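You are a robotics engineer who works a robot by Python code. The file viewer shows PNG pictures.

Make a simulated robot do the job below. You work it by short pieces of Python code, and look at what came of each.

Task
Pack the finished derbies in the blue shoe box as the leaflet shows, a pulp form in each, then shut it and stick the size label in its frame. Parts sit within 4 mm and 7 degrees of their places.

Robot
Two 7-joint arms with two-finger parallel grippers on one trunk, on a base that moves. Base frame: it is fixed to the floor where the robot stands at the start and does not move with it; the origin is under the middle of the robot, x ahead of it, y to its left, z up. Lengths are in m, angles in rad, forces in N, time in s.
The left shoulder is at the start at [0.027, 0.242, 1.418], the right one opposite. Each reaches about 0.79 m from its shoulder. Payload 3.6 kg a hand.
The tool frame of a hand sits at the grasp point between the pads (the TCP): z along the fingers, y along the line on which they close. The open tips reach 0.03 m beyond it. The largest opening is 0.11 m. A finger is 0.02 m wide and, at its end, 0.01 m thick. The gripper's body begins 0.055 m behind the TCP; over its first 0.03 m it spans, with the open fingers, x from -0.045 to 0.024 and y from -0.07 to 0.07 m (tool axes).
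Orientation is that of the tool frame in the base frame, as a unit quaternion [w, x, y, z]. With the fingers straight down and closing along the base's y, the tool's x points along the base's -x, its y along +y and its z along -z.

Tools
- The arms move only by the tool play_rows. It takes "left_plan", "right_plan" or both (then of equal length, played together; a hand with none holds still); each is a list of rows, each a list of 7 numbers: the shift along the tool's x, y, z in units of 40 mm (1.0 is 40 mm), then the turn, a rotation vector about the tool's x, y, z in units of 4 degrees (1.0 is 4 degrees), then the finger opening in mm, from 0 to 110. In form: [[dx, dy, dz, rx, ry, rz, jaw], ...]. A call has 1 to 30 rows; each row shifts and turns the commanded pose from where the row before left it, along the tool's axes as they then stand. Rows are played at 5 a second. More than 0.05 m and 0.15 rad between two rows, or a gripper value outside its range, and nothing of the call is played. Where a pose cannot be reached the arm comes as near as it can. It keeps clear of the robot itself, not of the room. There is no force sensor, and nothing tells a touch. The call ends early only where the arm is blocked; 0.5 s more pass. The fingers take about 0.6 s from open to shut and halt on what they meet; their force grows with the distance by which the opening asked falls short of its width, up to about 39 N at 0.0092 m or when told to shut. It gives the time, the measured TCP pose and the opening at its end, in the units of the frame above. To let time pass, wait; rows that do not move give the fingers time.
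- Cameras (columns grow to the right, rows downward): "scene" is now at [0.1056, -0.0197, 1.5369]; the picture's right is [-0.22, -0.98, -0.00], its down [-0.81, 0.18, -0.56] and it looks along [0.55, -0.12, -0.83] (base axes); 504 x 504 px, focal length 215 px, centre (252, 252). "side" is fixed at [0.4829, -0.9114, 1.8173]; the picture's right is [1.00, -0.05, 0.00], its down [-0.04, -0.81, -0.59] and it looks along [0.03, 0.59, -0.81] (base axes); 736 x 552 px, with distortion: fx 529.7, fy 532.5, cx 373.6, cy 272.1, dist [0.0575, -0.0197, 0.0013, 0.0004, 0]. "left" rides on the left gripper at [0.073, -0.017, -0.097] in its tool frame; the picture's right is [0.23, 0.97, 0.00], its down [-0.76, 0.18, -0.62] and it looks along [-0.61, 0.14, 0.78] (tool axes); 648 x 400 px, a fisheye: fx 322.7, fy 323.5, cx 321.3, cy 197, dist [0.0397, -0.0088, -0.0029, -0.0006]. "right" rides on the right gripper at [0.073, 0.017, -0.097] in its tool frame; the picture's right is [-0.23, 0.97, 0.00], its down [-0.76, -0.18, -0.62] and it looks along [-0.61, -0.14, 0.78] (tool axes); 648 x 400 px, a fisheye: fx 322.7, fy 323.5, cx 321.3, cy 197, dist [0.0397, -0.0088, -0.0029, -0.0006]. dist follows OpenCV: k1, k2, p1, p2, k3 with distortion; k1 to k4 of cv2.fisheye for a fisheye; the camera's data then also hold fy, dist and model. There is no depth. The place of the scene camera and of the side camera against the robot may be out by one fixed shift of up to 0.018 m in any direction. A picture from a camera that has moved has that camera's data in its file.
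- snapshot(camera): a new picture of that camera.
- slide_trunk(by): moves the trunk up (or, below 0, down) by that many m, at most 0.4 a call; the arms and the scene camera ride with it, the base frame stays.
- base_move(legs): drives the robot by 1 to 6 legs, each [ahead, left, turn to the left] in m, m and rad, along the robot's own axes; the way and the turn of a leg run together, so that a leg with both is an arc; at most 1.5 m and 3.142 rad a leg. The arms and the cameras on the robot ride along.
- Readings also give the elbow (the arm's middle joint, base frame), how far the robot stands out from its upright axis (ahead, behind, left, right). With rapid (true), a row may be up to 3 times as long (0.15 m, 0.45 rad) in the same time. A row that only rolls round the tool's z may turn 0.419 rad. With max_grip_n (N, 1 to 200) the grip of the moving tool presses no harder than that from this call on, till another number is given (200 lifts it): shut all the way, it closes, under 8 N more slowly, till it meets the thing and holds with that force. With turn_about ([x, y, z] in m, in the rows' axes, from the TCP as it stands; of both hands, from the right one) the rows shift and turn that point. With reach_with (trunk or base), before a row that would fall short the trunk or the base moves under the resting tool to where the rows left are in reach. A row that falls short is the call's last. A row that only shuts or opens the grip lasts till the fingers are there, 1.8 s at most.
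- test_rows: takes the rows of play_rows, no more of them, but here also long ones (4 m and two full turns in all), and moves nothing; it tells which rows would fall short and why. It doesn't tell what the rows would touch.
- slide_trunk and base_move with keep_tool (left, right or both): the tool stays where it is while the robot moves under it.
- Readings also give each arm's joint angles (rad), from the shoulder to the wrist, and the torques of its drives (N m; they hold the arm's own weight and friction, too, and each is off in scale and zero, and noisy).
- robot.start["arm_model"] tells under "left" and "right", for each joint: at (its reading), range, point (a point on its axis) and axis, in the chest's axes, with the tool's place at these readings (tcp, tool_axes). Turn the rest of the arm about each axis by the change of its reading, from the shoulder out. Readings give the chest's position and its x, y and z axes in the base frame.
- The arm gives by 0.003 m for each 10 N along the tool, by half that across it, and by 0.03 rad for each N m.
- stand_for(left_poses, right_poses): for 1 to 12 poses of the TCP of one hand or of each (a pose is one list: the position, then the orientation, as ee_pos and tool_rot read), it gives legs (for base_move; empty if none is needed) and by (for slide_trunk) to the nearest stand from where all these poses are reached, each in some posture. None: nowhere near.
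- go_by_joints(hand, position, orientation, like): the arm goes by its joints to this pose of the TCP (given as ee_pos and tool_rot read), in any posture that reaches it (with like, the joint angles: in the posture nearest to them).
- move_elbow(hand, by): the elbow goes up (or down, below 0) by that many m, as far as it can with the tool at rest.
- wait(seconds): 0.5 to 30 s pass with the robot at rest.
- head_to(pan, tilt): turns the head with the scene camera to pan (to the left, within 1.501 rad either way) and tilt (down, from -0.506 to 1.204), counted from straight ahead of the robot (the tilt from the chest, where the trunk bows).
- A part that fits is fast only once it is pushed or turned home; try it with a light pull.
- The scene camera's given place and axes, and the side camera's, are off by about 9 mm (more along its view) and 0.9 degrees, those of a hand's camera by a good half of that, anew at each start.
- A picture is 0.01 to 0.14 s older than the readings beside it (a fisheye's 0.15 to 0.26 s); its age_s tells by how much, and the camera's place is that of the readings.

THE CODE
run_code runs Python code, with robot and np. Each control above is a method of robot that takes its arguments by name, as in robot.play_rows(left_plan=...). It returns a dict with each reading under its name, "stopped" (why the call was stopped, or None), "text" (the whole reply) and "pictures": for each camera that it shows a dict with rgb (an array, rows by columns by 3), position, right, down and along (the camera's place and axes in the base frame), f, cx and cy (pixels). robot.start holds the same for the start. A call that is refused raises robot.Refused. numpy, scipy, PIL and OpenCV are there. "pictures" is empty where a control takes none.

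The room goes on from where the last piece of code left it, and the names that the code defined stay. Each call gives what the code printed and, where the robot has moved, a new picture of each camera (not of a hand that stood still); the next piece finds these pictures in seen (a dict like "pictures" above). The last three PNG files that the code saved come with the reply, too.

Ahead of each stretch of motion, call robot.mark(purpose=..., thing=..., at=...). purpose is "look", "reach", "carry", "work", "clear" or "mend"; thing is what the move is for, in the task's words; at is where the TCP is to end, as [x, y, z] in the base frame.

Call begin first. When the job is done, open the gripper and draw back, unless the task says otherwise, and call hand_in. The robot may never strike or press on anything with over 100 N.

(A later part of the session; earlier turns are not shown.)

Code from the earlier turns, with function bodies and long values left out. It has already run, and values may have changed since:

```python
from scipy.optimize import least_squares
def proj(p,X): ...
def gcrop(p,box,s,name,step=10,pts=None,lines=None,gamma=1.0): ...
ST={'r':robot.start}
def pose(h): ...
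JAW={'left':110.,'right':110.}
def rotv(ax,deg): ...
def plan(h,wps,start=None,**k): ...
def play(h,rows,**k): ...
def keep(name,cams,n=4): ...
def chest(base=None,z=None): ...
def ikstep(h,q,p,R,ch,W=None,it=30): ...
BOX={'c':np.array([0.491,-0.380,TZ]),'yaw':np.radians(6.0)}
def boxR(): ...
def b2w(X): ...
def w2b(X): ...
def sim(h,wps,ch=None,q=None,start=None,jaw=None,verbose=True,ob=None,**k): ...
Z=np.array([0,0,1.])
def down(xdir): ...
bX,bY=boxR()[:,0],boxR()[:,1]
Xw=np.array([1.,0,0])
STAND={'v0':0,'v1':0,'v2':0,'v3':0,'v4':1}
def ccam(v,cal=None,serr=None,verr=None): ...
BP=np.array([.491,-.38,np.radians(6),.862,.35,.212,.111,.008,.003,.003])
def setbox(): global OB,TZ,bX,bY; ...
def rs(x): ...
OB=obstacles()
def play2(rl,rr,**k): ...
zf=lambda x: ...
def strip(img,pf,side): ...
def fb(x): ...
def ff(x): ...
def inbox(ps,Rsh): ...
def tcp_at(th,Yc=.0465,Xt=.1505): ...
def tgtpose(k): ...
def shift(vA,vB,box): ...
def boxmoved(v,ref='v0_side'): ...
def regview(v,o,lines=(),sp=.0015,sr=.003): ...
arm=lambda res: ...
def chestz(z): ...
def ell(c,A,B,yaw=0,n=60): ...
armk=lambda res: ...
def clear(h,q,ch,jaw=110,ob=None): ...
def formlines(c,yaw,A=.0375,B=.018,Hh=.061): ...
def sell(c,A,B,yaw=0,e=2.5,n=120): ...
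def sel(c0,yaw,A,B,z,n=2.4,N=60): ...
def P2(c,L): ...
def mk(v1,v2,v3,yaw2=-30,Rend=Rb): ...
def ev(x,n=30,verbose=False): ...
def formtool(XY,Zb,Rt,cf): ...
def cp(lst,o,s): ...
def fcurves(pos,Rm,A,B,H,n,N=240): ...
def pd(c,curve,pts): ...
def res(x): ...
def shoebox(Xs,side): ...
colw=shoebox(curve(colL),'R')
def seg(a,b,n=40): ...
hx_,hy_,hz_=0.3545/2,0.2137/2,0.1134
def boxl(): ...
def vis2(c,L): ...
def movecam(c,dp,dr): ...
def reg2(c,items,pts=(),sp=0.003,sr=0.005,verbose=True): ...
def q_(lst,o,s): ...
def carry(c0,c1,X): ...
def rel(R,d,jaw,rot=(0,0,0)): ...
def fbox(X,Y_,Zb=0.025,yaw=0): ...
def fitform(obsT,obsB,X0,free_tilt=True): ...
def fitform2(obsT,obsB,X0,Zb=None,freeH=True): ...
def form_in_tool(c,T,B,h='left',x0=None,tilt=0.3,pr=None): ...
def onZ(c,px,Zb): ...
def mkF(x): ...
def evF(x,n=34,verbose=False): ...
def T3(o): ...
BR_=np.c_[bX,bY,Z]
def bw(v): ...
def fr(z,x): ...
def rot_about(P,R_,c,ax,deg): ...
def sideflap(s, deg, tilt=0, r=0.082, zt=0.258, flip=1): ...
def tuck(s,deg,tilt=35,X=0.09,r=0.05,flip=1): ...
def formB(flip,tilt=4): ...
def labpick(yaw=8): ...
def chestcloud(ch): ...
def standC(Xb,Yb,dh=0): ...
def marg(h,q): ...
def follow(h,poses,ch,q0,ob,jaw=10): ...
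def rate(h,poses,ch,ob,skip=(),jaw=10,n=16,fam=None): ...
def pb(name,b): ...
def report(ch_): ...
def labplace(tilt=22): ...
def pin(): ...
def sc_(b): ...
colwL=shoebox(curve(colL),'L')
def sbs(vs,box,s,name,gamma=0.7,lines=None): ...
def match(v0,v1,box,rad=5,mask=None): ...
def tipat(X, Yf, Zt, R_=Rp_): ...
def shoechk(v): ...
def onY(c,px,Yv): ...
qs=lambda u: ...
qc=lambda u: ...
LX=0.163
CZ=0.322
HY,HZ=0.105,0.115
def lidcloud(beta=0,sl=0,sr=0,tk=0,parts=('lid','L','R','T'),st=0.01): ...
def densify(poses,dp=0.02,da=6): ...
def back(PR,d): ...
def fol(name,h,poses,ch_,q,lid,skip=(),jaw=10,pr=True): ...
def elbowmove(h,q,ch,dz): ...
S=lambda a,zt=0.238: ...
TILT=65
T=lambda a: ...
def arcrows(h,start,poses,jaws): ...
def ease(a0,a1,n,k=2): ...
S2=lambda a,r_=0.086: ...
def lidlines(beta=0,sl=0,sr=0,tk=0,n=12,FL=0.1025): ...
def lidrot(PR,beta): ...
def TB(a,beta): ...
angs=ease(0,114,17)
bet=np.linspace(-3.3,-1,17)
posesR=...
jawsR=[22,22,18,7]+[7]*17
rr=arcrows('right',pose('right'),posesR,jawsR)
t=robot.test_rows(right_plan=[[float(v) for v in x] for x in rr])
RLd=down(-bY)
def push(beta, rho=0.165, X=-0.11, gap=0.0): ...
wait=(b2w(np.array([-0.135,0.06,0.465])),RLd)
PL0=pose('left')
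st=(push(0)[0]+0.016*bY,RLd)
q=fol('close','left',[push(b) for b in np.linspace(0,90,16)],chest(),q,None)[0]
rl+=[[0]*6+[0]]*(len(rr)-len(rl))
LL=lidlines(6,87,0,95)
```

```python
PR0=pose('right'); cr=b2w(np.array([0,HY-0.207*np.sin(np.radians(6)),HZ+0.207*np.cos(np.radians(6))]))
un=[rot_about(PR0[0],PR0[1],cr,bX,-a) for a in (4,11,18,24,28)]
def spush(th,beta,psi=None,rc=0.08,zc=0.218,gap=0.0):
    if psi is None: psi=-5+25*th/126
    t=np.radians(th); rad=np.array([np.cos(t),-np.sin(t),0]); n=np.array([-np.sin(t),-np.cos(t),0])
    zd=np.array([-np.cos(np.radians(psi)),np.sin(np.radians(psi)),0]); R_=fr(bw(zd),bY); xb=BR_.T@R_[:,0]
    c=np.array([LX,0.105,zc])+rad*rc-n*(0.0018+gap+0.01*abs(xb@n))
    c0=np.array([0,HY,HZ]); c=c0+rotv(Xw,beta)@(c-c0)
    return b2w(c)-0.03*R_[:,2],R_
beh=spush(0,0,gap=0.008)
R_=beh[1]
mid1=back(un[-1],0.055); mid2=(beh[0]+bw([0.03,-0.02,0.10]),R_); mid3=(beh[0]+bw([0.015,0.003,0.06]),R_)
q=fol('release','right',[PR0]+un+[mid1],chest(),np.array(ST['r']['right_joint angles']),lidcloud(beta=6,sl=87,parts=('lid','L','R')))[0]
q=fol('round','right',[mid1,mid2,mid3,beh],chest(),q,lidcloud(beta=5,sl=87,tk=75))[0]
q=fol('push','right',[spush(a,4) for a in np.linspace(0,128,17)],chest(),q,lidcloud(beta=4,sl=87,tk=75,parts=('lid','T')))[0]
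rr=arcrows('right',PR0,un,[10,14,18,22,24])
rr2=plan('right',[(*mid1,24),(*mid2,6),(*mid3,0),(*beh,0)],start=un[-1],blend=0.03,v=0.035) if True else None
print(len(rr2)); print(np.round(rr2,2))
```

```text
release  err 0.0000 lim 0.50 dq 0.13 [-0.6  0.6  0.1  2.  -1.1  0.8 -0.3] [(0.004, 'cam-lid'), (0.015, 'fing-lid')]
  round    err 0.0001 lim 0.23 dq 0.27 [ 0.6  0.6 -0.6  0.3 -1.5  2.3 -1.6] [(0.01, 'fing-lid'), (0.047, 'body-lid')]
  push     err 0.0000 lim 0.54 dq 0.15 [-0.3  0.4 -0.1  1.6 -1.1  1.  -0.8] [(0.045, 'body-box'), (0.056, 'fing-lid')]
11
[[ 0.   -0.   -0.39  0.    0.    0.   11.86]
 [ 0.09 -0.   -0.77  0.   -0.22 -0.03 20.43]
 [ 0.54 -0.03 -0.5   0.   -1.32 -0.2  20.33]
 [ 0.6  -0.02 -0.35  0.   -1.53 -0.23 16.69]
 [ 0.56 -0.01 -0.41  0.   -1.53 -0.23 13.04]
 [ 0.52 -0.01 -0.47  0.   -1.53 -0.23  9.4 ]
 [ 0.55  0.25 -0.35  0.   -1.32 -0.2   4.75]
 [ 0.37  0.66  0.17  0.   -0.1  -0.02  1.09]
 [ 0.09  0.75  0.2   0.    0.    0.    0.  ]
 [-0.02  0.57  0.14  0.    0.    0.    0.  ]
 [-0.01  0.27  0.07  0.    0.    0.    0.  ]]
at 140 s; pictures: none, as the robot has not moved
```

```python
def camb(PR,h='right'): return np.round(w2b(PR[0]+PR[1]@np.array([0.073,0.017 if h=='right' else -0.017,-0.097])),3)
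print([camb(u) for u in [PR0]+un+[mid1]])
def spush(th,beta,psi=None,rc=0.08,zc=0.218,gap=0.0,dip=20):
    if psi is None: psi=25*th/126
    t=np.radians(th); rad=np.array([np.cos(t),-np.sin(t),0]); n=np.array([-np.sin(t),-np.cos(t),0]); d=np.radians(dip)
    zd=np.array([-np.cos(np.radians(psi))*np.cos(d),np.sin(np.radians(psi))*np.cos(d),-np.sin(d)])
    R_=fr(bw(zd),bw([np.sin(np.radians(psi)),np.cos(np.radians(psi)),0])); Rb_=BR_.T@R_
    c=np.array([LX,0.105,zc])+rad*rc-n*(0.0018+gap+0.01*abs(Rb_[:,0]@n)+0.009*abs(Rb_[:,1]@n))
    c0=np.array([0,HY,HZ]); c=c0+rotv(Xw,beta)@(c-c0)
    return b2w(c)-0.03*R_[:,2],R_
un=[]
for a,dx in ((4,0.002),(11,0.006),(18,0.011),(24,0.016),(28,0.022)):
    P_,R_=rot_about(PR0[0],PR0[1],cr,bX,-a); un.append((P_-R_[:,2]*dx,R_))
beh=spush(0,0,gap=0.008); R_=beh[1]
mid1=back(un[-1],0.04); mid2=(beh[0]+bw([0.035,-0.025,0.105]),R_); mid3=(beh[0]+bw([0.022,0.004,0.06]),R_)
print([camb(u) for u in un+[mid1]])
q=np.array(ST['r']['right_joint angles'])
for i,u in enumerate([PR0]+un):
    q,_=ikstep('right',q,u[0],u[1],chest()); print(round(clear('right',q,chest(),10,{'lid':lidcloud(beta=6,sl=87,parts=('lid','L','R'))})['cam-lid'],3),end=' ')
q=fol('release','right',[PR0]+un+[mid1],chest(),np.array(ST['r']['right_joint angles']),lidcloud(beta=6,sl=87,parts=('lid','L','R')))[0]
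q=fol('round','right',[mid1,mid2,mid3,beh],chest(),q,lidcloud(beta=3,sl=87,tk=75))[0]
q=fol('push','right',[spush(a,4) for a in np.linspace(0,128,17)],chest(),q,lidcloud(beta=4,sl=87,tk=75,parts=('lid','T')))[0]
```

```text
[array([0.268, 0.076, 0.291]), array([0.268, 0.074, 0.292]), array([0.268, 0.071, 0.293]), array([0.268, 0.068, 0.295]), array([0.268, 0.065, 0.297]), array([0.268, 0.063, 0.298]), array([0.318, 0.04 , 0.299])]
[array([0.27 , 0.074, 0.292]), array([0.273, 0.068, 0.293]), array([0.278, 0.063, 0.294]), array([0.282, 0.058, 0.297]), array([0.288, 0.054, 0.299]), array([0.324, 0.037, 0.299])]
0.004 0.006 0.011 0.018 0.024 0.031   release  err 0.0000 lim 0.50 dq 0.11 [-0.6  0.6  0.2  2.  -1.1  0.8 -0.4] [(0.004, 'cam-lid'), (0.015, 'fing-lid')]
  round    err 0.0001 lim 0.50 dq 0.11 [ 0.1  0.9 -0.3  1.1 -1.3  1.5 -0.7] [(0.013, 'fing-lid'), (0.043, 'body-lid')]
  push     err 0.0000 lim 0.60 dq 0.09 [-0.4  0.7 -0.3  1.9 -1.5  0.4  0.1] [(0.046, 'body-lid'), (0.056, 'fing-lid')]
at 140 s; pictures: none, as the robot has not moved
```

```python
rr=arcrows('right',PR0,un,[10,14,18,22,24])
robot.mark(purpose='clear',thing='tuck flap of the shoe box',at=[float(v) for v in mid1[0]])
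JAW['right']=24
rr2=[list(v) for v in plan('right',[(*mid1,24),(*mid2,6),(*mid3,0),(*beh,0)],start=un[-1],blend=0.03,v=0.035)]
print(np.round(rr2,2)[:3])
r=play('right',rr+rr2[:2])
robot.mark(purpose='reach',thing='side flap of the shoe box',at=[float(v) for v in beh[0]])
r=play('right',rr2[2:])
STAND['v46']=3; keep('v46',['left','right','side','scene'])
```

```text
[[ 0.   -0.   -0.39  0.    0.    0.   24.  ]
 [ 0.25 -0.05 -0.71 -0.41 -0.51 -0.19 22.48]
 [ 0.57 -0.09 -0.3  -0.93 -1.16 -0.43 19.01]]
t 141.8 stopped: None base [0.1464, -0.4753, 0.442] chest [0.1525, -0.4764, 1.472]
right [0.5483, -0.5839, 1.1718] [-0.682, 0.716, -0.13, 0.076] open 0.022 elbow [0.2471, -0.9022, 1.2486] q [-0.588, 0.625, 0.168, 2.005, -1.094, 0.829, -0.304] tq [0.96, 5.8, 3.89, 5.52, 0.71, 0.28, -0.03]
t: 143.8
left_ee_pos: [0.5497, -0.2343, 1.3159]
left_tool_rot: [0.001, -0.06, 0.998, 0.001]
left_opening: 0.0001
left_joint angles: [1.363, 0.232, -1.154, 1.477, 2.257, -2.45, 1.78]
left_joint torques: [18.18, -0.52, 7.08, 1.34, 0.1, 0.06, -0.05]
left_elbow: [0.321, -0.0734, 1.4176]
right_ee_pos: [0.668, -0.6531, 1.1367]
right_tool_rot: [-0.581, 0.812, 0.042, -0.033]
right_opening: 0.0
right_joint angles: [0.096, 0.974, -0.255, 1.265, -1.253, 1.524, -0.656]
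right_joint torques: [7.28, 11.03, 5.11, 3.78, 0.76, 0.35, 0.04]
right_elbow: [0.4192, -0.8968, 1.2938]
right joints allow a turn about the tool's z of: [3.84, -2.269]
trunk travel left (down, up): [-0.587, 0.176]
robot x, y, heading: [0.1466, -0.4752, 0.44]
stands out: [0.523, 0.287, 0.359, 0.614]
chest position: [0.1516, -0.4743, 1.4732]
chest axes: [[0.904, 0.4275, -0.0094], [-0.4275, 0.904, 0.0001], [0.0085, 0.0039, 1.0]]
head pan, tilt: [-0.22, 0.976]
stopped in row 9 (right hand): the arm was blocked; the commanded pose is now the measured one
t 143.8 stopped: stopped in row 9 (right hand): the arm was blocked; the commanded pose is now the measured one base [0.1466, -0.4752, 0.44] chest [0.1516, -0.4743, 1.4732]
right [0.668, -0.6531, 1.1367] [-0.581, 0.812, 0.042, -0.033] open 0.0 elbow [0.4192, -0.8968, 1.2938] q [0.096, 0.974, -0.255, 1.265, -1.253, 1.524, -0.656] tq [7.28, 11.03, 5.11, 3.78, 0.76, 0.35, 0.04]
at 144 s; pictures: scene, right, side
```

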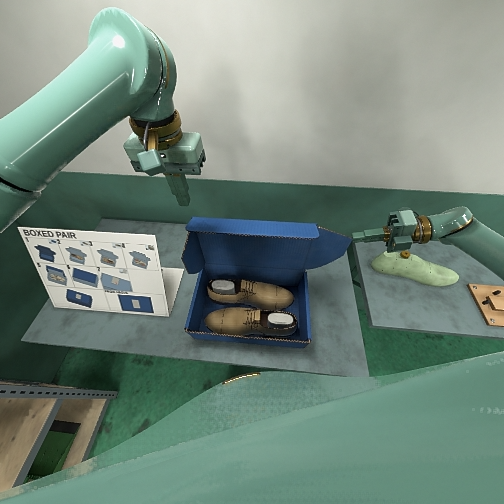

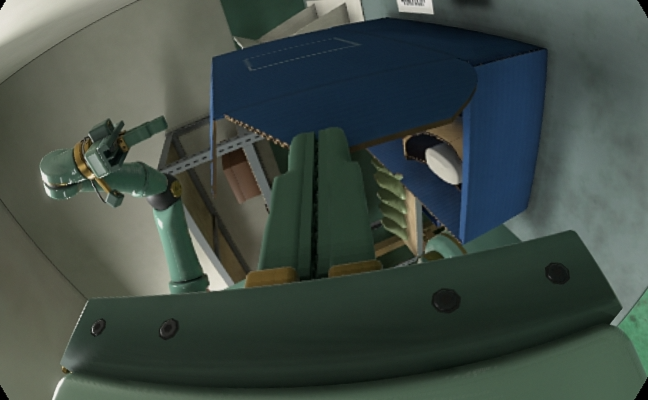

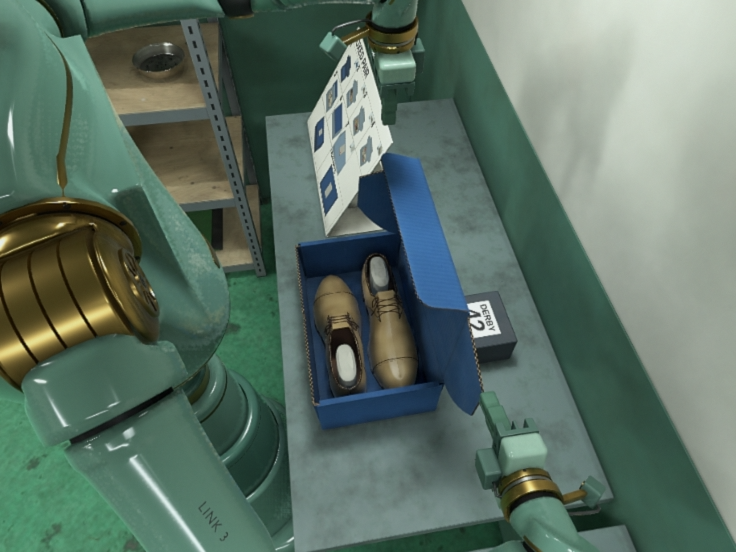

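```python
s46=ccam('v46_side')
for nm,bx in (('L heel+form',(362,252,392,290)),('L tongue',(370,292,400,322)),('L toe',(378,360,412,388)),('R toe',(314,278,350,305)),('R tongue',(322,312,356,334)),('R heel+form',(330,345,362,394)),('box FR',(308,395,345,430)),('box BR',(405,385,440,420)),('box FL',(295,236,330,256)),('label',(478,290,520,362))):
    print(nm,match('v38_side' if nm not in ('box BR','label') else 'v31_side','v46_side',bx,rad=4))
LL=lidlines(-5,87,0,75)
gcrop(s46,(285,140,500,440),4,'a.png',gamma=0.7,lines=vis2(s46,list(LL.values())+boxl()+[colw,colwL]))
gcrop(ccam('v46_scene'),(170,205,370,355),6,'b.png',gamma=0.6,lines=vis2(ccam('v46_scene'),list(LL.values())+boxl()))
gcrop(ccam('v46_right'),(190,0,560,260),3.4,'c.png',gamma=0.5,lines=vis2(ccam('v46_right'),list(LL.values())+boxl()))
print(w2b(pose('right')[0]+pose('right')[1][:,2]*0.03))
```

```text
L heel+form (array([-0.7, -0.4]), 0.976)
L tongue (array([-0.3, -0.8]), 0.947)
L toe (array([-0.3, -1.4]), 0.98)
R toe (array([-0.3, -0.1]), 0.998)
R tongue (array([ 0.5, -0.4]), 0.982)
R heel+form (array([ 1. , -0.6]), 0.964)
box FR (array([ 1.3, -0.6]), 0.993)
box BR (array([ 0.8, -1.5]), 0.969)
box FL (array([-0.8, -0.2]), 0.996)
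label (array([ 0.1, -0. ]), 0.994)
[0.2658 0.1345 0.2757]
at 144 s; pictures: a.png, b.png, c.png
```

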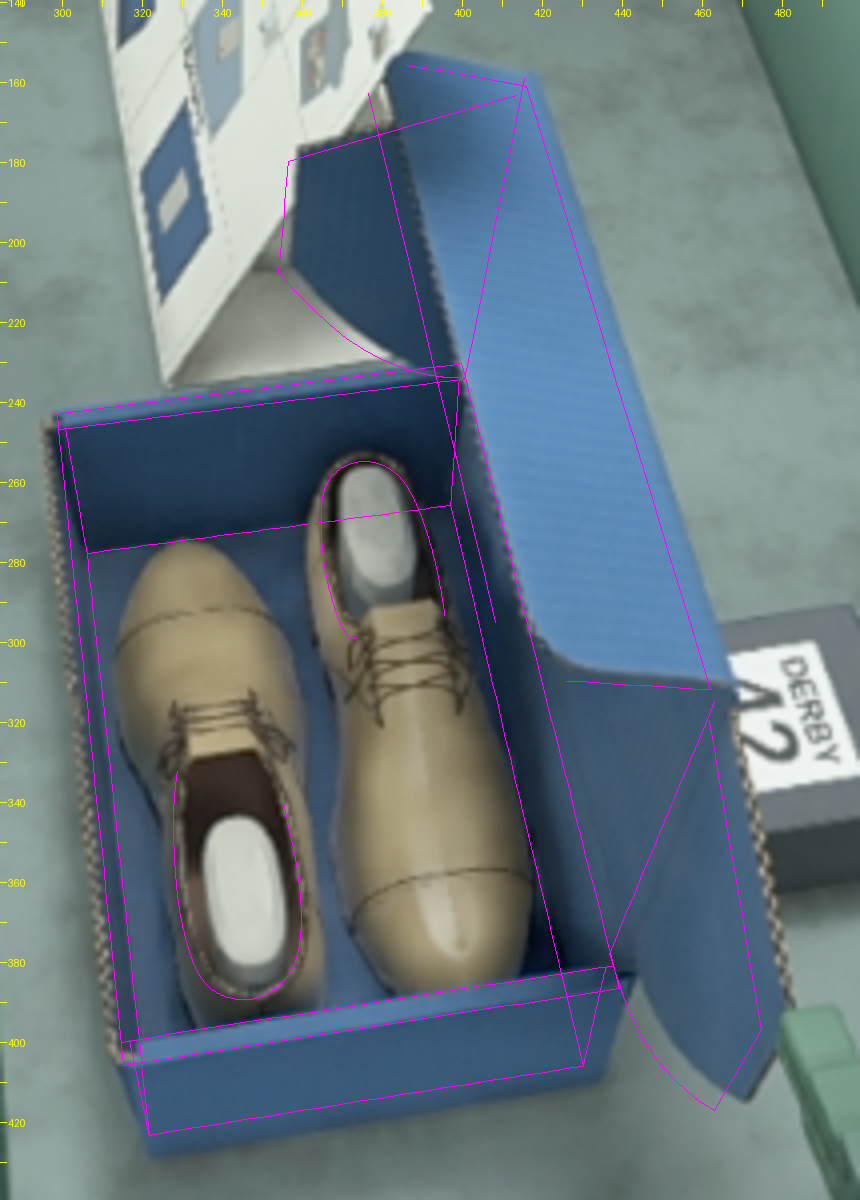

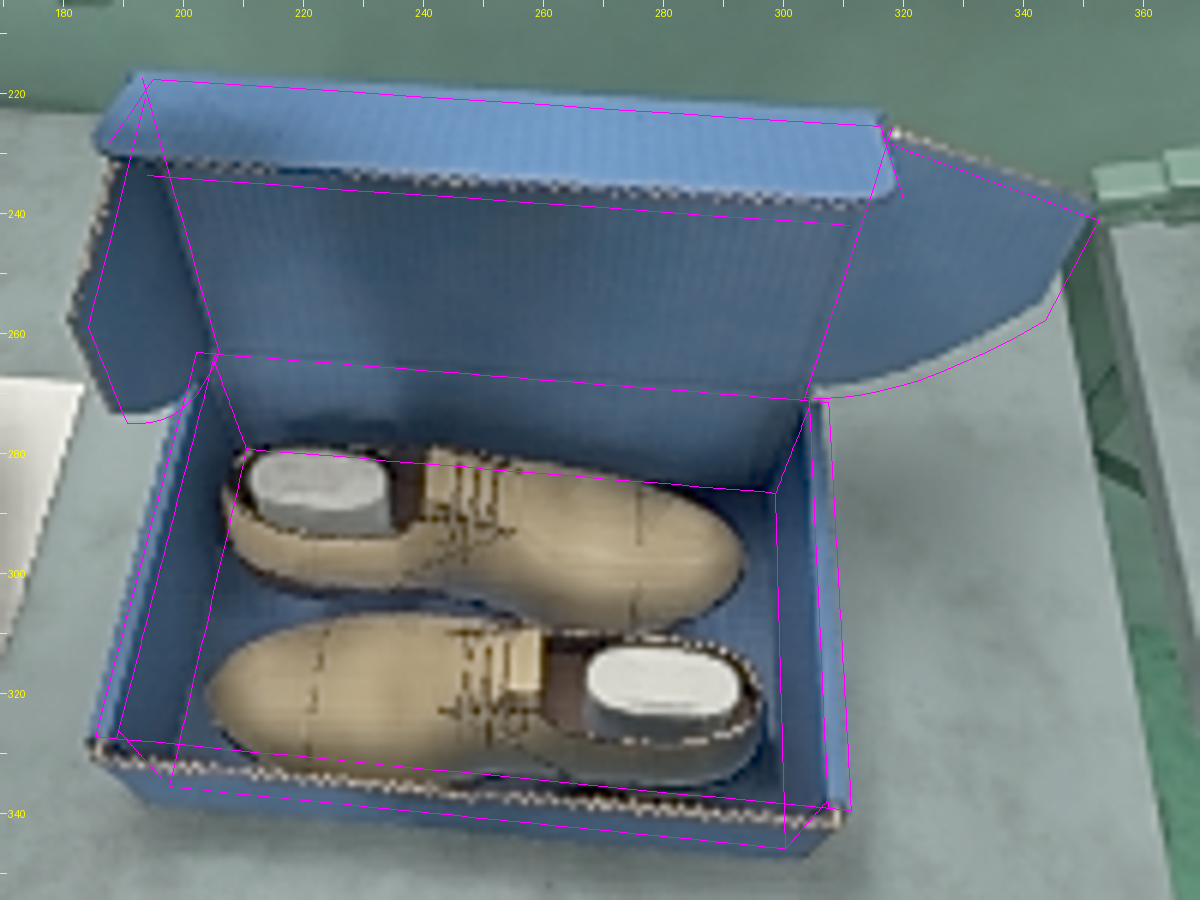

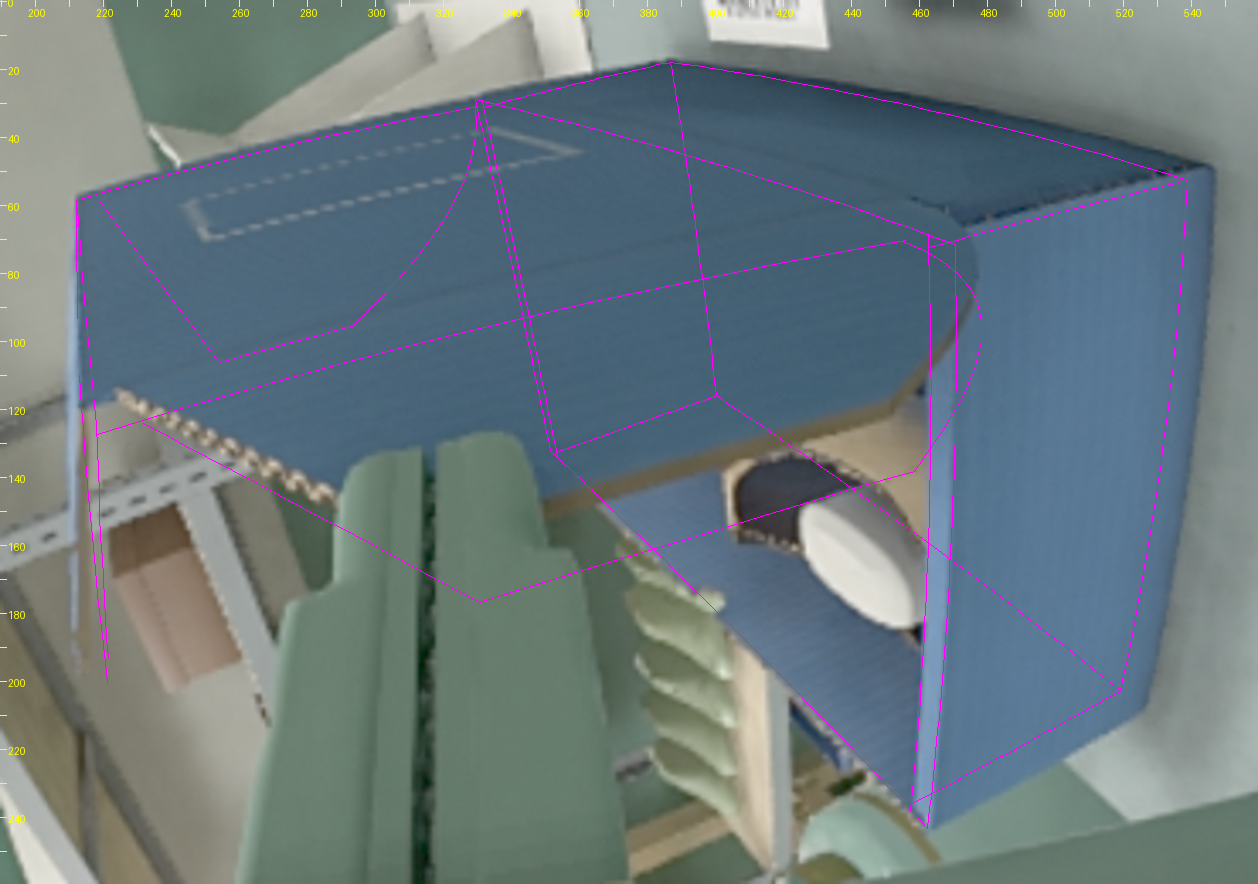

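```python
a=robot.snapshot(camera='left')
gcrop(s46,(400,290,500,430),8,'a.png',gamma=0.6)
gcrop(ccam('v46_right'),(420,30,560,150),8,'b.png',gamma=0.45)
gcrop(ccam('v46_left'),(0,0,420,200),3,'c.png',gamma=0.6)
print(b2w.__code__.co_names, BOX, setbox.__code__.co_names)
```

```text
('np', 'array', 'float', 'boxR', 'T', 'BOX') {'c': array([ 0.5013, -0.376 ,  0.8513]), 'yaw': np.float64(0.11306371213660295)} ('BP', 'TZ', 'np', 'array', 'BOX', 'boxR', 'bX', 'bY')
at 144 s; pictures: a.png, b.png, c.png
```

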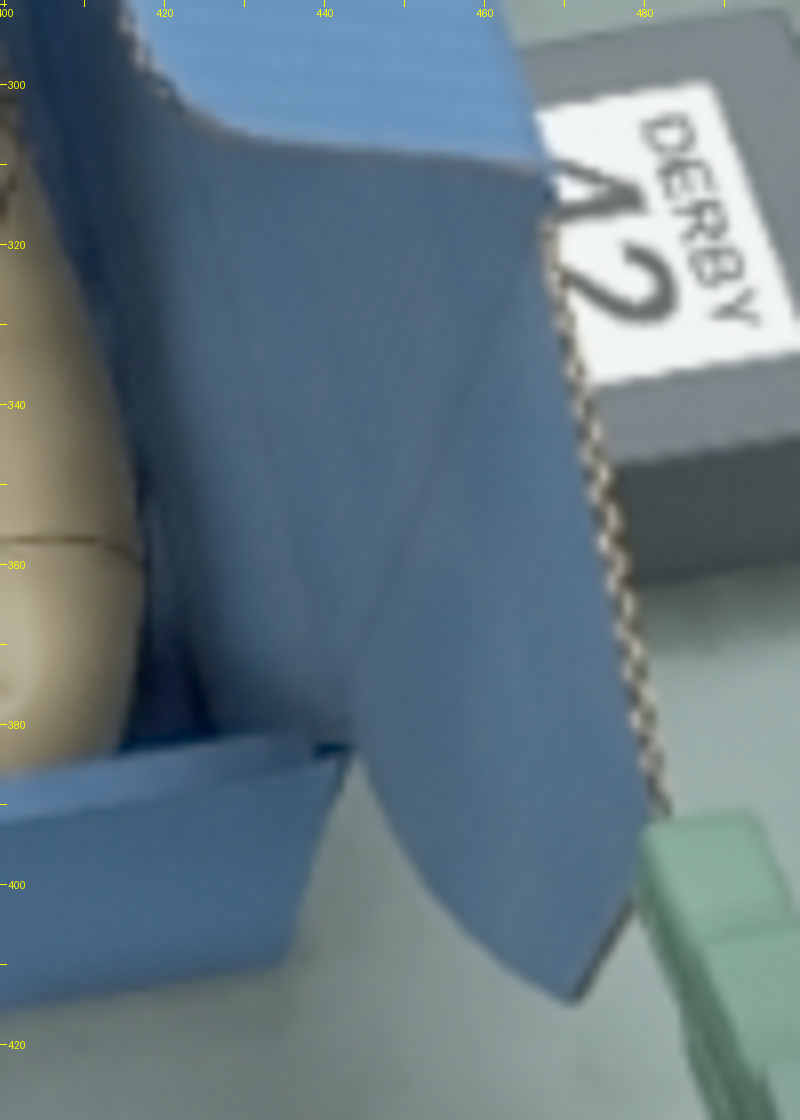

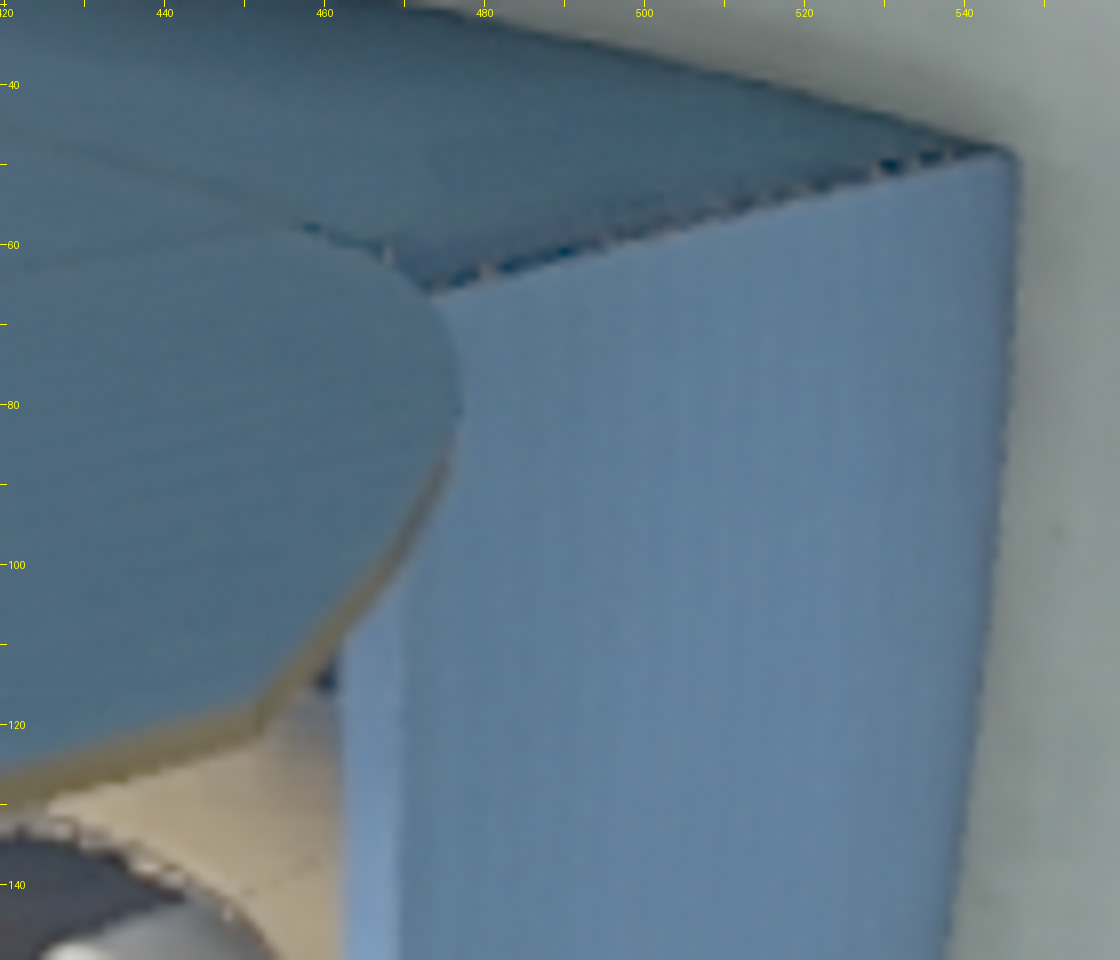

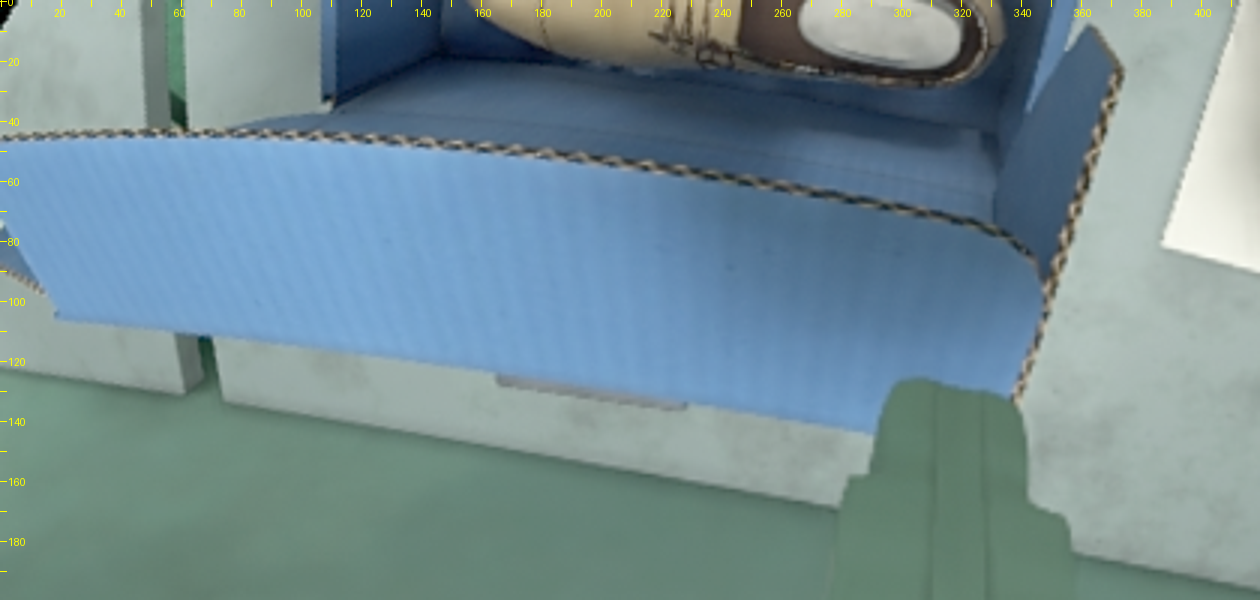

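```python
BP_old=BP.copy(); bX0,bY0=bX.copy(),bY.copy()
def updatebox(dX,dY,dyaw):
    global BR_,bX,bY
    BP[:2]+=(dX*bX+dY*bY)[:2]; BP[2]+=np.radians(dyaw); setbox(); 
    M=boxR() if callable(boxR) else boxR
    bX=b2w(np.array([1.,0,0]))-b2w(np.zeros(3)); bY=b2w(np.array([0,1.,0]))-b2w(np.zeros(3)); BR_=np.c_[bX,bY,Z]
# box shift from matched corners in the side picture
cor={'FR':((hx_,-hy_,0.07),(1.3,-0.6)),'BR':((hx_,hy_-0.02,0.07),(0.8,-1.5)),'FL':((-hx_,-hy_+0.02,0.11),(-0.8,-0.2))}
def res(x):
    o=[]
    for X_,d in cor.values():
        X_=np.array(X_); X2=rotv(Z,x[2])@X_+[x[0],x[1],0]
        o+=list((np.asarray(proj(s46,b2w(X2)))-np.asarray(proj(s46,b2w(X_)))).ravel()-d)
    return o
f=least_squares(res,[0,0,0],x_scale=[.001,.001,1]); print(f.x,np.round(f.fun,2))
updatebox(*f.x); print(BP,bX,bY)
def lidpts(P_,beta,gam):
    # beta: absolute tilt of the lid (forward +), gam: back wall lean (outward +)
    g=np.radians(gam); hg=np.array([0,HY+0.113*np.sin(g),HZ-0.113*(1-np.cos(g))])
    return b2w(np.zeros(3))+(hg+(np.array(P_,float)-[0,HY,HZ])@rotv(Xw,beta).T)@BR_.T
def lidlines(beta=0,sl=0,sr=0,tk=0,gam=0,n=12,FL=0.1025):
    def ln(a,b): return np.array(a,float)+(np.array(b,float)-np.array(a,float))*np.linspace(0,1,n)[:,None]
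    y=0.105; L={}
    def sf(s,a,r_,z): return [s*(LX+r_*np.cos(np.radians(a))),y-r_*np.sin(np.radians(a)),z]
    def tf(x,r_): return [x,y-r_*np.sin(np.radians(tk)),CZ+r_*np.cos(np.radians(tk))]
    for s,a,k in ((-1,sl,'L'),(1,sr,'R')):
        L[k+'top']=ln(sf(s,a,0.002,0.312),sf(s,a,FL,0.274)); L[k+'tip']=ln(sf(s,a,FL,0.274),sf(s,a,FL,0.201))
        L[k+'cr']=ln(sf(s,a,0,0.118),sf(s,a,0,0.322))
        L[k+'low']=np.array([sf(s,a,r_,0.119+0.082*(r_/FL)**2) for r_ in np.linspace(0,FL,n)])
    L['Tcr']=ln(tf(-0.158,0),tf(0.158,0)); L['Ttop']=ln(tf(-0.135,0.08),tf(0.135,0.08))
    L['TL']=ln(tf(-0.158,0),tf(-0.158,0.058)); L['TR']=ln(tf(0.158,0),tf(0.158,0.058)); L['H']=ln((-0.163,y,HZ),(0.163,y,HZ))
    return {k:lidpts(v,beta,gam) for k,v in L.items()}
def fitlid(obs,x0,free=(0,1,2,3,4)):
    x0=np.array(x0,float)
    def res(z):
        x=x0.copy(); x[list(free)]=z; L=lidlines(*x); o=[(z-x0[list(free)])*0.03]
        for c,k,px,w in obs:
            px=np.array(px,float).reshape(-1,2)
            if isinstance(k,tuple): o.append(w*(np.asarray(proj(c,L[k[0]][k[1]])).ravel()-px[0]))
            else: o.append(w*pd(c,L[k],px))
        return np.concatenate(o)
    f=least_squares(res,x0[list(free)]); x=x0.copy(); x[list(free)]=f.x
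    print('beta,sl,sr,tk,gam',np.round(x,1),'res',np.round(f.fun[len(free):],1)); return x
r46,l46,sc46=ccam('v46_right'),ccam('v46_left'),ccam('v46_scene')
S_=lambda l: q_(l,(400,290),8); A_=lambda l: q_(l,(285,140),4); Lf=lambda l: q_(l,(0,0),3); Rr=lambda l: q_(l,(190,0),3.4); Sc=lambda l: q_(l,(170,205),6)
obs=[(s46,('Rtip',-1),S_([(571,1001)]),1),(s46,'Rtop',S_([(548,230),(600,490),(655,790)]),1),(s46,'Rcr',S_([(515,290),(440,460),(370,630)]),1),(s46,'H',S_([(260,420),(310,620)]),0.7),
(s46,'Ttop',A_([(400,140),(465,380),(525,610)]),1),(s46,('Ltip',-1),A_([(291,263)]),1),(s46,('Ltip',0),A_([(297,147)]),1),
(l46,'Ttop',Lf([(200,133),(600,159),(930,213)]),0.5),(l46,('Ltip',0),Lf([(1121,72)]),0.5),(l46,('Ltip',-1),Lf([(1095,28)]),0.5),(l46,'Ltop',Lf([(1075,210),(1020,390)]),0.5),
(r46,('Rtip',-1),Rr([(897,406)]),0.4),(r46,('Rtop',0),Rr([(119,394)]),0.4),
(sc46,('Ltip',0),Sc([(72,322)]),1.2),(sc46,('Rtip',0),Sc([(1093,205)]),1.2),(sc46,'Ttop',Sc([(160,163),(500,182),(830,204)]),1.2)]
LS=fitlid(obs,(-5,86,0,68,3))
LL=lidlines(*LS)
gcrop(s46,(285,140,500,440),4,'a.png',gamma=0.7,lines=vis2(s46,list(LL.values())+boxl()))
print(w2b(pose('right')[0]+pose('right')[1]@[-0.01,0,0.03]), w2b(LL['Rtip'][0]))
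```

```text
[-0.0017  0.0003  0.5969] [-0.09  0.07  0.06 -0.08  0.04 -0.  ]
[ 0.5014 -0.3742  0.1235  0.8513  0.3545  0.2137  0.1134  0.0105  0.0036
  0.003 ] [ 0.1232 -0.9924  0.    ] [0.9924 0.1232 0.    ]
beta,sl,sr,tk,gam [-4.7 84.  -0.6 73.1  3.9] res [-0.9 -0.5 -0.6 -0.8 -0.4  1.   0.6  0.7  0.1  0.5 -0.8 -1.3 -1.2 -0.4
 -0.5  0.4  0.7  0.1  0.6  0.7 -0.1  1.6 -0.3  0.9 -0.3  0.7  0.8 -0.9
  1.2 -1.4  0.8 -1.2 -1.  -0.7  0.5  0.1  0.4]
[0.2687 0.1214 0.2757] [0.2655 0.1268 0.2731]
at 144 s; pictures: a.png
```

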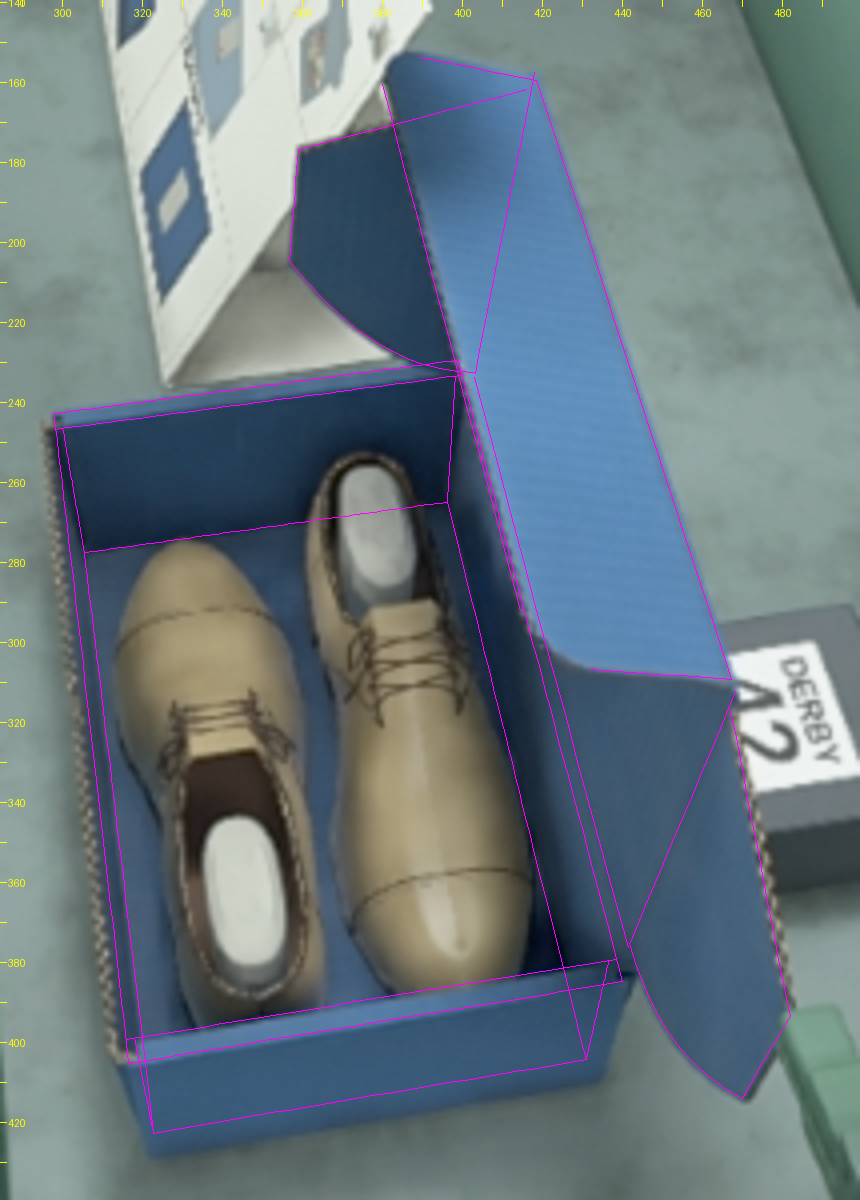

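```python
OB2={k:OB[k] for k in ('box','leaf','wall','table','label')}
def lidcloud2(x,parts=('lid','L','R','T')):
    P_=lidcloud(0,x[1],x[2],x[3],parts); return lidpts((P_-b2w(np.zeros(3)))@BR_,x[0],x[4])
RLd=down(-bY)
def spush(th,Yc,psi=None,rc=0.08,zc=0.218,gap=0.0,dip=None):
    if psi is None: psi=25*th/126
    if dip is None: dip=20-12*th/126
    t=np.radians(th); rad=np.array([np.cos(t),-np.sin(t),0]); n=np.array([-np.sin(t),-np.cos(t),0]); d=np.radians(dip)
    zd=np.array([-np.cos(np.radians(psi))*np.cos(d),np.sin(np.radians(psi))*np.cos(d),-np.sin(d)])
    R_=fr(bw(zd),bw([np.sin(np.radians(psi)),np.cos(np.radians(psi)),0])); Rb_=BR_.T@R_
    c=np.array([LX,Yc,zc])+rad*rc-n*(0.0018+gap+0.01*abs(Rb_[:,0]@n)+0.009*abs(Rb_[:,1]@n))
    return b2w(c)-0.03*R_[:,2],R_
def ltip(X,Yf,Zt,R_=None):
    R_=RLd if R_ is None else R_
    return b2w(np.array([X,Yf,Zt]))-R_@np.array([0.010,0,0.03]),R_
PR0=pose('right'); PL0=pose('left')
beh=spush(0,0.122,gap=0.012)
wr=[(PR0[0]+bw([0.012,0.002,0.003]),PR0[1],0),(PR0[0]+bw([0.014,0.02,-0.015]),beh[1],0),(beh[0]+bw([0.012,0.003,0.008]),beh[1],0),(*beh,0)]
wl=[(*ltip(-0.125,0.135,0.385),0),(*ltip(-0.125,0.143,0.35),0),(*ltip(-0.125,0.143,0.278),0)]
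ob={**OB2,'lid':lidcloud2(LS)}
sim('right',wr,jaw=2,ob=ob,n=8,blend=0.012); sim('left',wl,jaw=2,ob=ob,n=8,blend=0.02)
rr=plan('right',wr,n=8,blend=0.012); rl=plan('left',wl,n=8,blend=0.02)
print(robot.test_rows(left_plan=[[float(v) for v in x] for x in rl],right_plan=[[float(v) for v in x] for x in rr])['text'])
```

```text
8 rows err 0.0001 lim 0.97 dq 0.09 q [ 0.28  0.82 -0.4   1.01 -1.37  1.57 -0.79] elbow [ 0.443 -0.848  1.268] [('fing-lid', 0.009, 0), ('body-lid', 0.043, 7), ('flange-lid', 0.076, 7), ('cam-lid', 0.114, 7), ('fing-box', 0.12, 7)]
8 rows err 0.0001 lim 0.26 dq 0.19 q [ 1.16 -0.14 -0.99  0.67  1.45 -1.95  0.99] elbow [ 0.352 -0.186  1.362] [('fing-lid', 0.011, 6), ('body-lid', 0.039, 7), ('cam-lid', 0.047, 7), ('flange-lid', 0.067, 7), ('fore-lid', 0.102, 7)]
every row is in reach
at 144 s; pictures: scene, side
```

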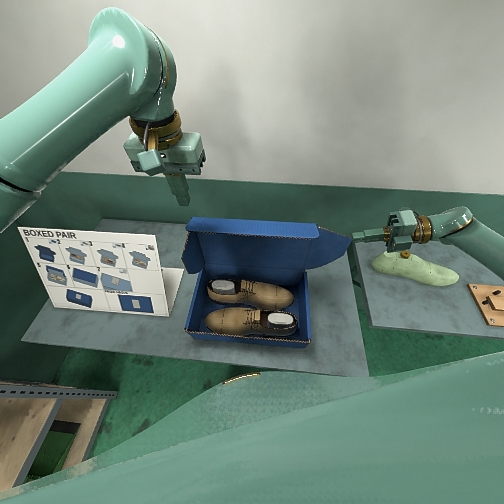

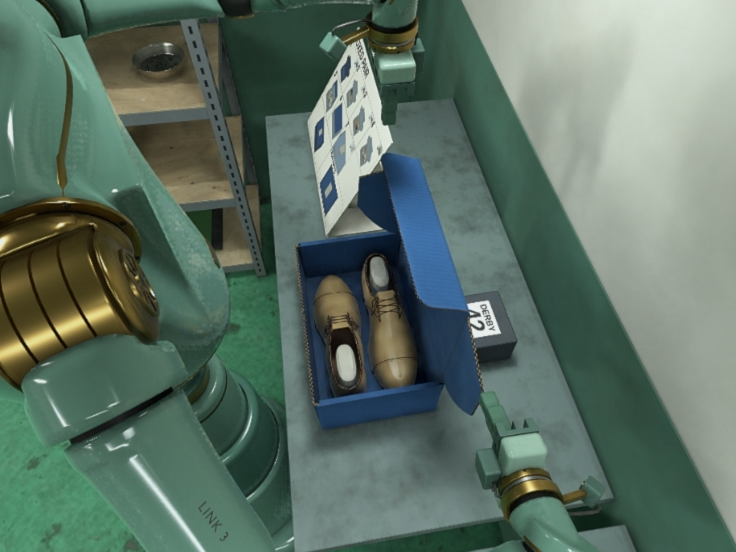

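```python
robot.mark(purpose='mend',thing='side flap of the shoe box',at=[float(v) for v in beh[0]])
r=play2(rl,rr)
STAND['v47']=3; keep('v47',['left','right','side','scene'])
LL=lidlines(*LS); s47=ccam('v47_side')
gcrop(s47,(330,110,510,440),3.6,'a.png',gamma=0.7,lines=vis2(s47,list(LL.values())))
print(w2b(pose('right')[0]+pose('right')[1]@[-0.01,0,0.03]),w2b(pose('left')[0]+pose('left')[1]@[0.01,0,0.03]))
```

```text
t 146.5 stopped: None base [0.1465, -0.4755, 0.44] chest [0.1512, -0.4747, 1.4734]
left [0.6352, -0.2326, 1.1592] [0.002, -0.059, 0.998, 0.002] open 0.0001 elbow [0.351, -0.1778, 1.3609] q [1.157, -0.106, -1.035, 0.73, 1.501, -1.951, 1.021] tq [18.52, -1.87, 4.2, 3.65, 0.12, -0.07, 0.03]
right [0.6781, -0.6277, 1.0779] [-0.573, 0.818, 0.048, -0.035] open 0.0 elbow [0.4417, -0.8497, 1.2684] q [0.269, 0.827, -0.401, 1.023, -1.354, 1.56, -0.778] tq [8.17, 10.8, 4.78, 3.77, 0.84, 0.41, 0.0]
[0.2451 0.1342 0.2164] [-0.1242  0.1404  0.2778]
at 146 s; pictures: scene, right, left, side, a.png
```

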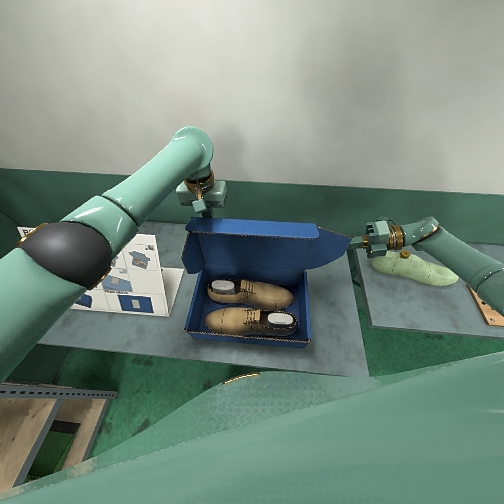

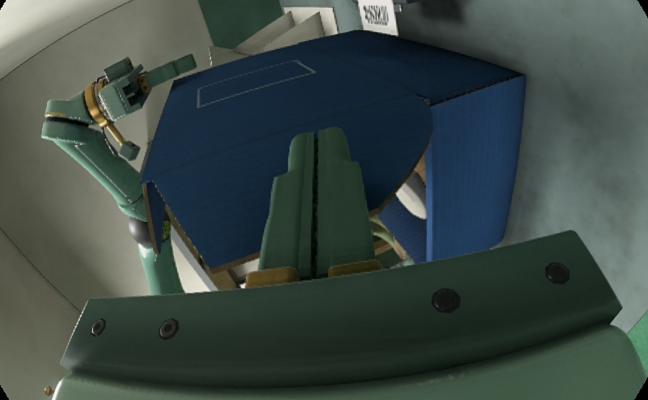

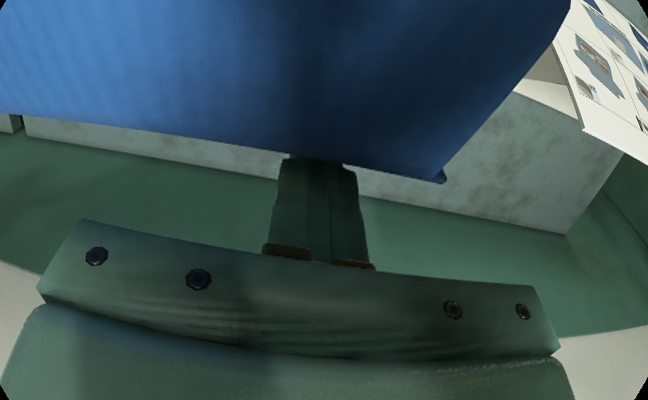

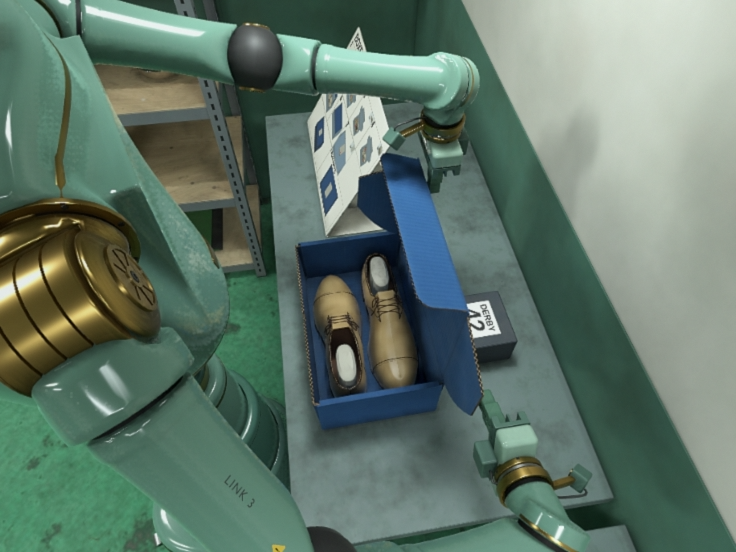

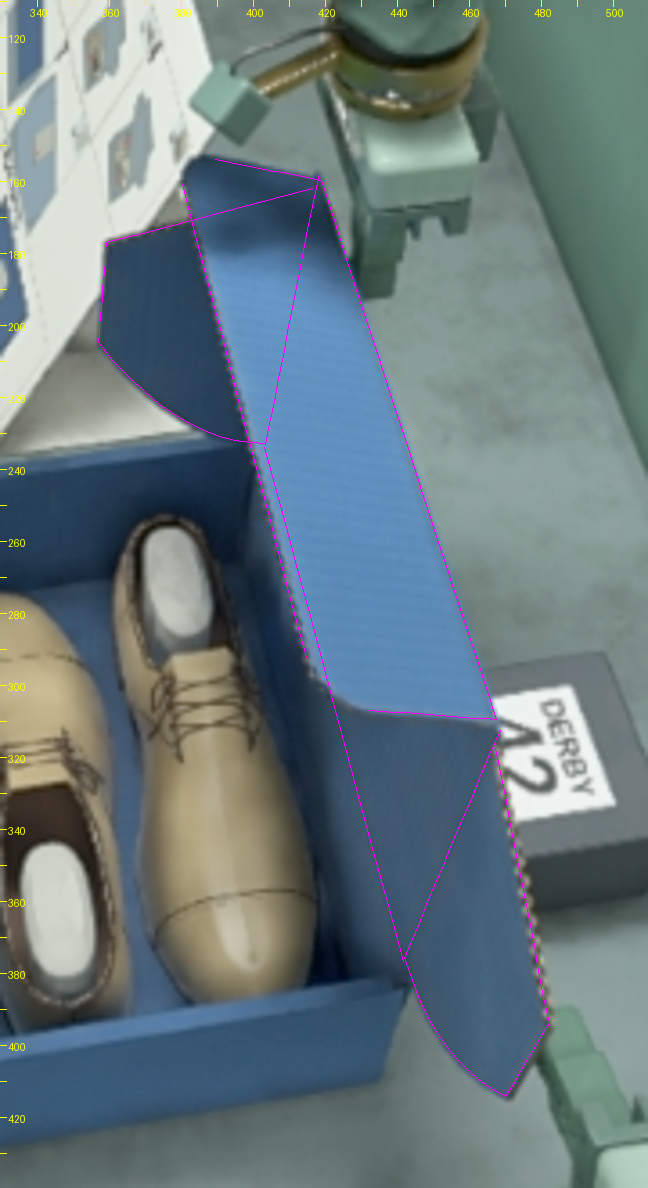

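```python
angs=ease(0,122,15)
Ycs=np.r_[np.linspace(0.116,0.104,5),np.linspace(0.104,0.108,10)]
posesR=[spush(0,0.121)]+[spush(a,y) for a,y in zip(angs,Ycs)]
rr=arcrows('right',pose('right'),posesR,[0]*len(posesR))
posesL=[ltip(-0.125,y,0.278) for y in (0.134,0.126,0.118,0.113,0.111)]
rl=arcrows('left',pose('left'),posesL,[0]*5); rl+=[[0]*7]*(len(rr)-len(rl))
print(np.round(np.abs(np.array(rr)).max(0),2))
fol('push','right',posesR,chest(),np.array(ST['r']['right_joint angles']),lidcloud2((0,85,0,73,1),parts=('lid','T')))
robot.mark(purpose='work',thing='side flap of the shoe box',at=[float(v) for v in posesR[-1][0]])
r=play2(rl,rr)
STAND['v48']=3; keep('v48',['left','right','side','scene'])
```

```text
[0.43 0.06 0.36 0.22 0.46 0.15 0.  ]
  push     err 0.0000 lim 0.74 dq 0.11 [-0.4  0.5 -0.1  1.7 -1.2  0.7 -0.5] [(0.06, 'fing-lid'), (0.065, 'body-box')]
t 150.1 stopped: None base [0.1465, -0.4755, 0.44] chest [0.1506, -0.4768, 1.4729]
left [0.6061, -0.2371, 1.1601] [-0.003, -0.063, 0.998, 0.001] open 0.0001 elbow [0.3304, -0.1554, 1.3368] q [1.08, -0.003, -1.044, 0.99, 1.574, -2.077, 1.204] tq [18.29, -2.27, 4.84, 3.44, 0.04, 0.03, -0.07]
right [0.5447, -0.5224, 1.0737] [-0.647, 0.749, -0.109, 0.093] open 0.0 elbow [0.2669, -0.8537, 1.2105] q [-0.377, 0.518, -0.126, 1.745, -1.178, 0.742, -0.48] tq [2.81, 3.58, 1.41, 5.87, 0.22, 0.07, 0.0]
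at 150 s; pictures: scene, right, left, side
```

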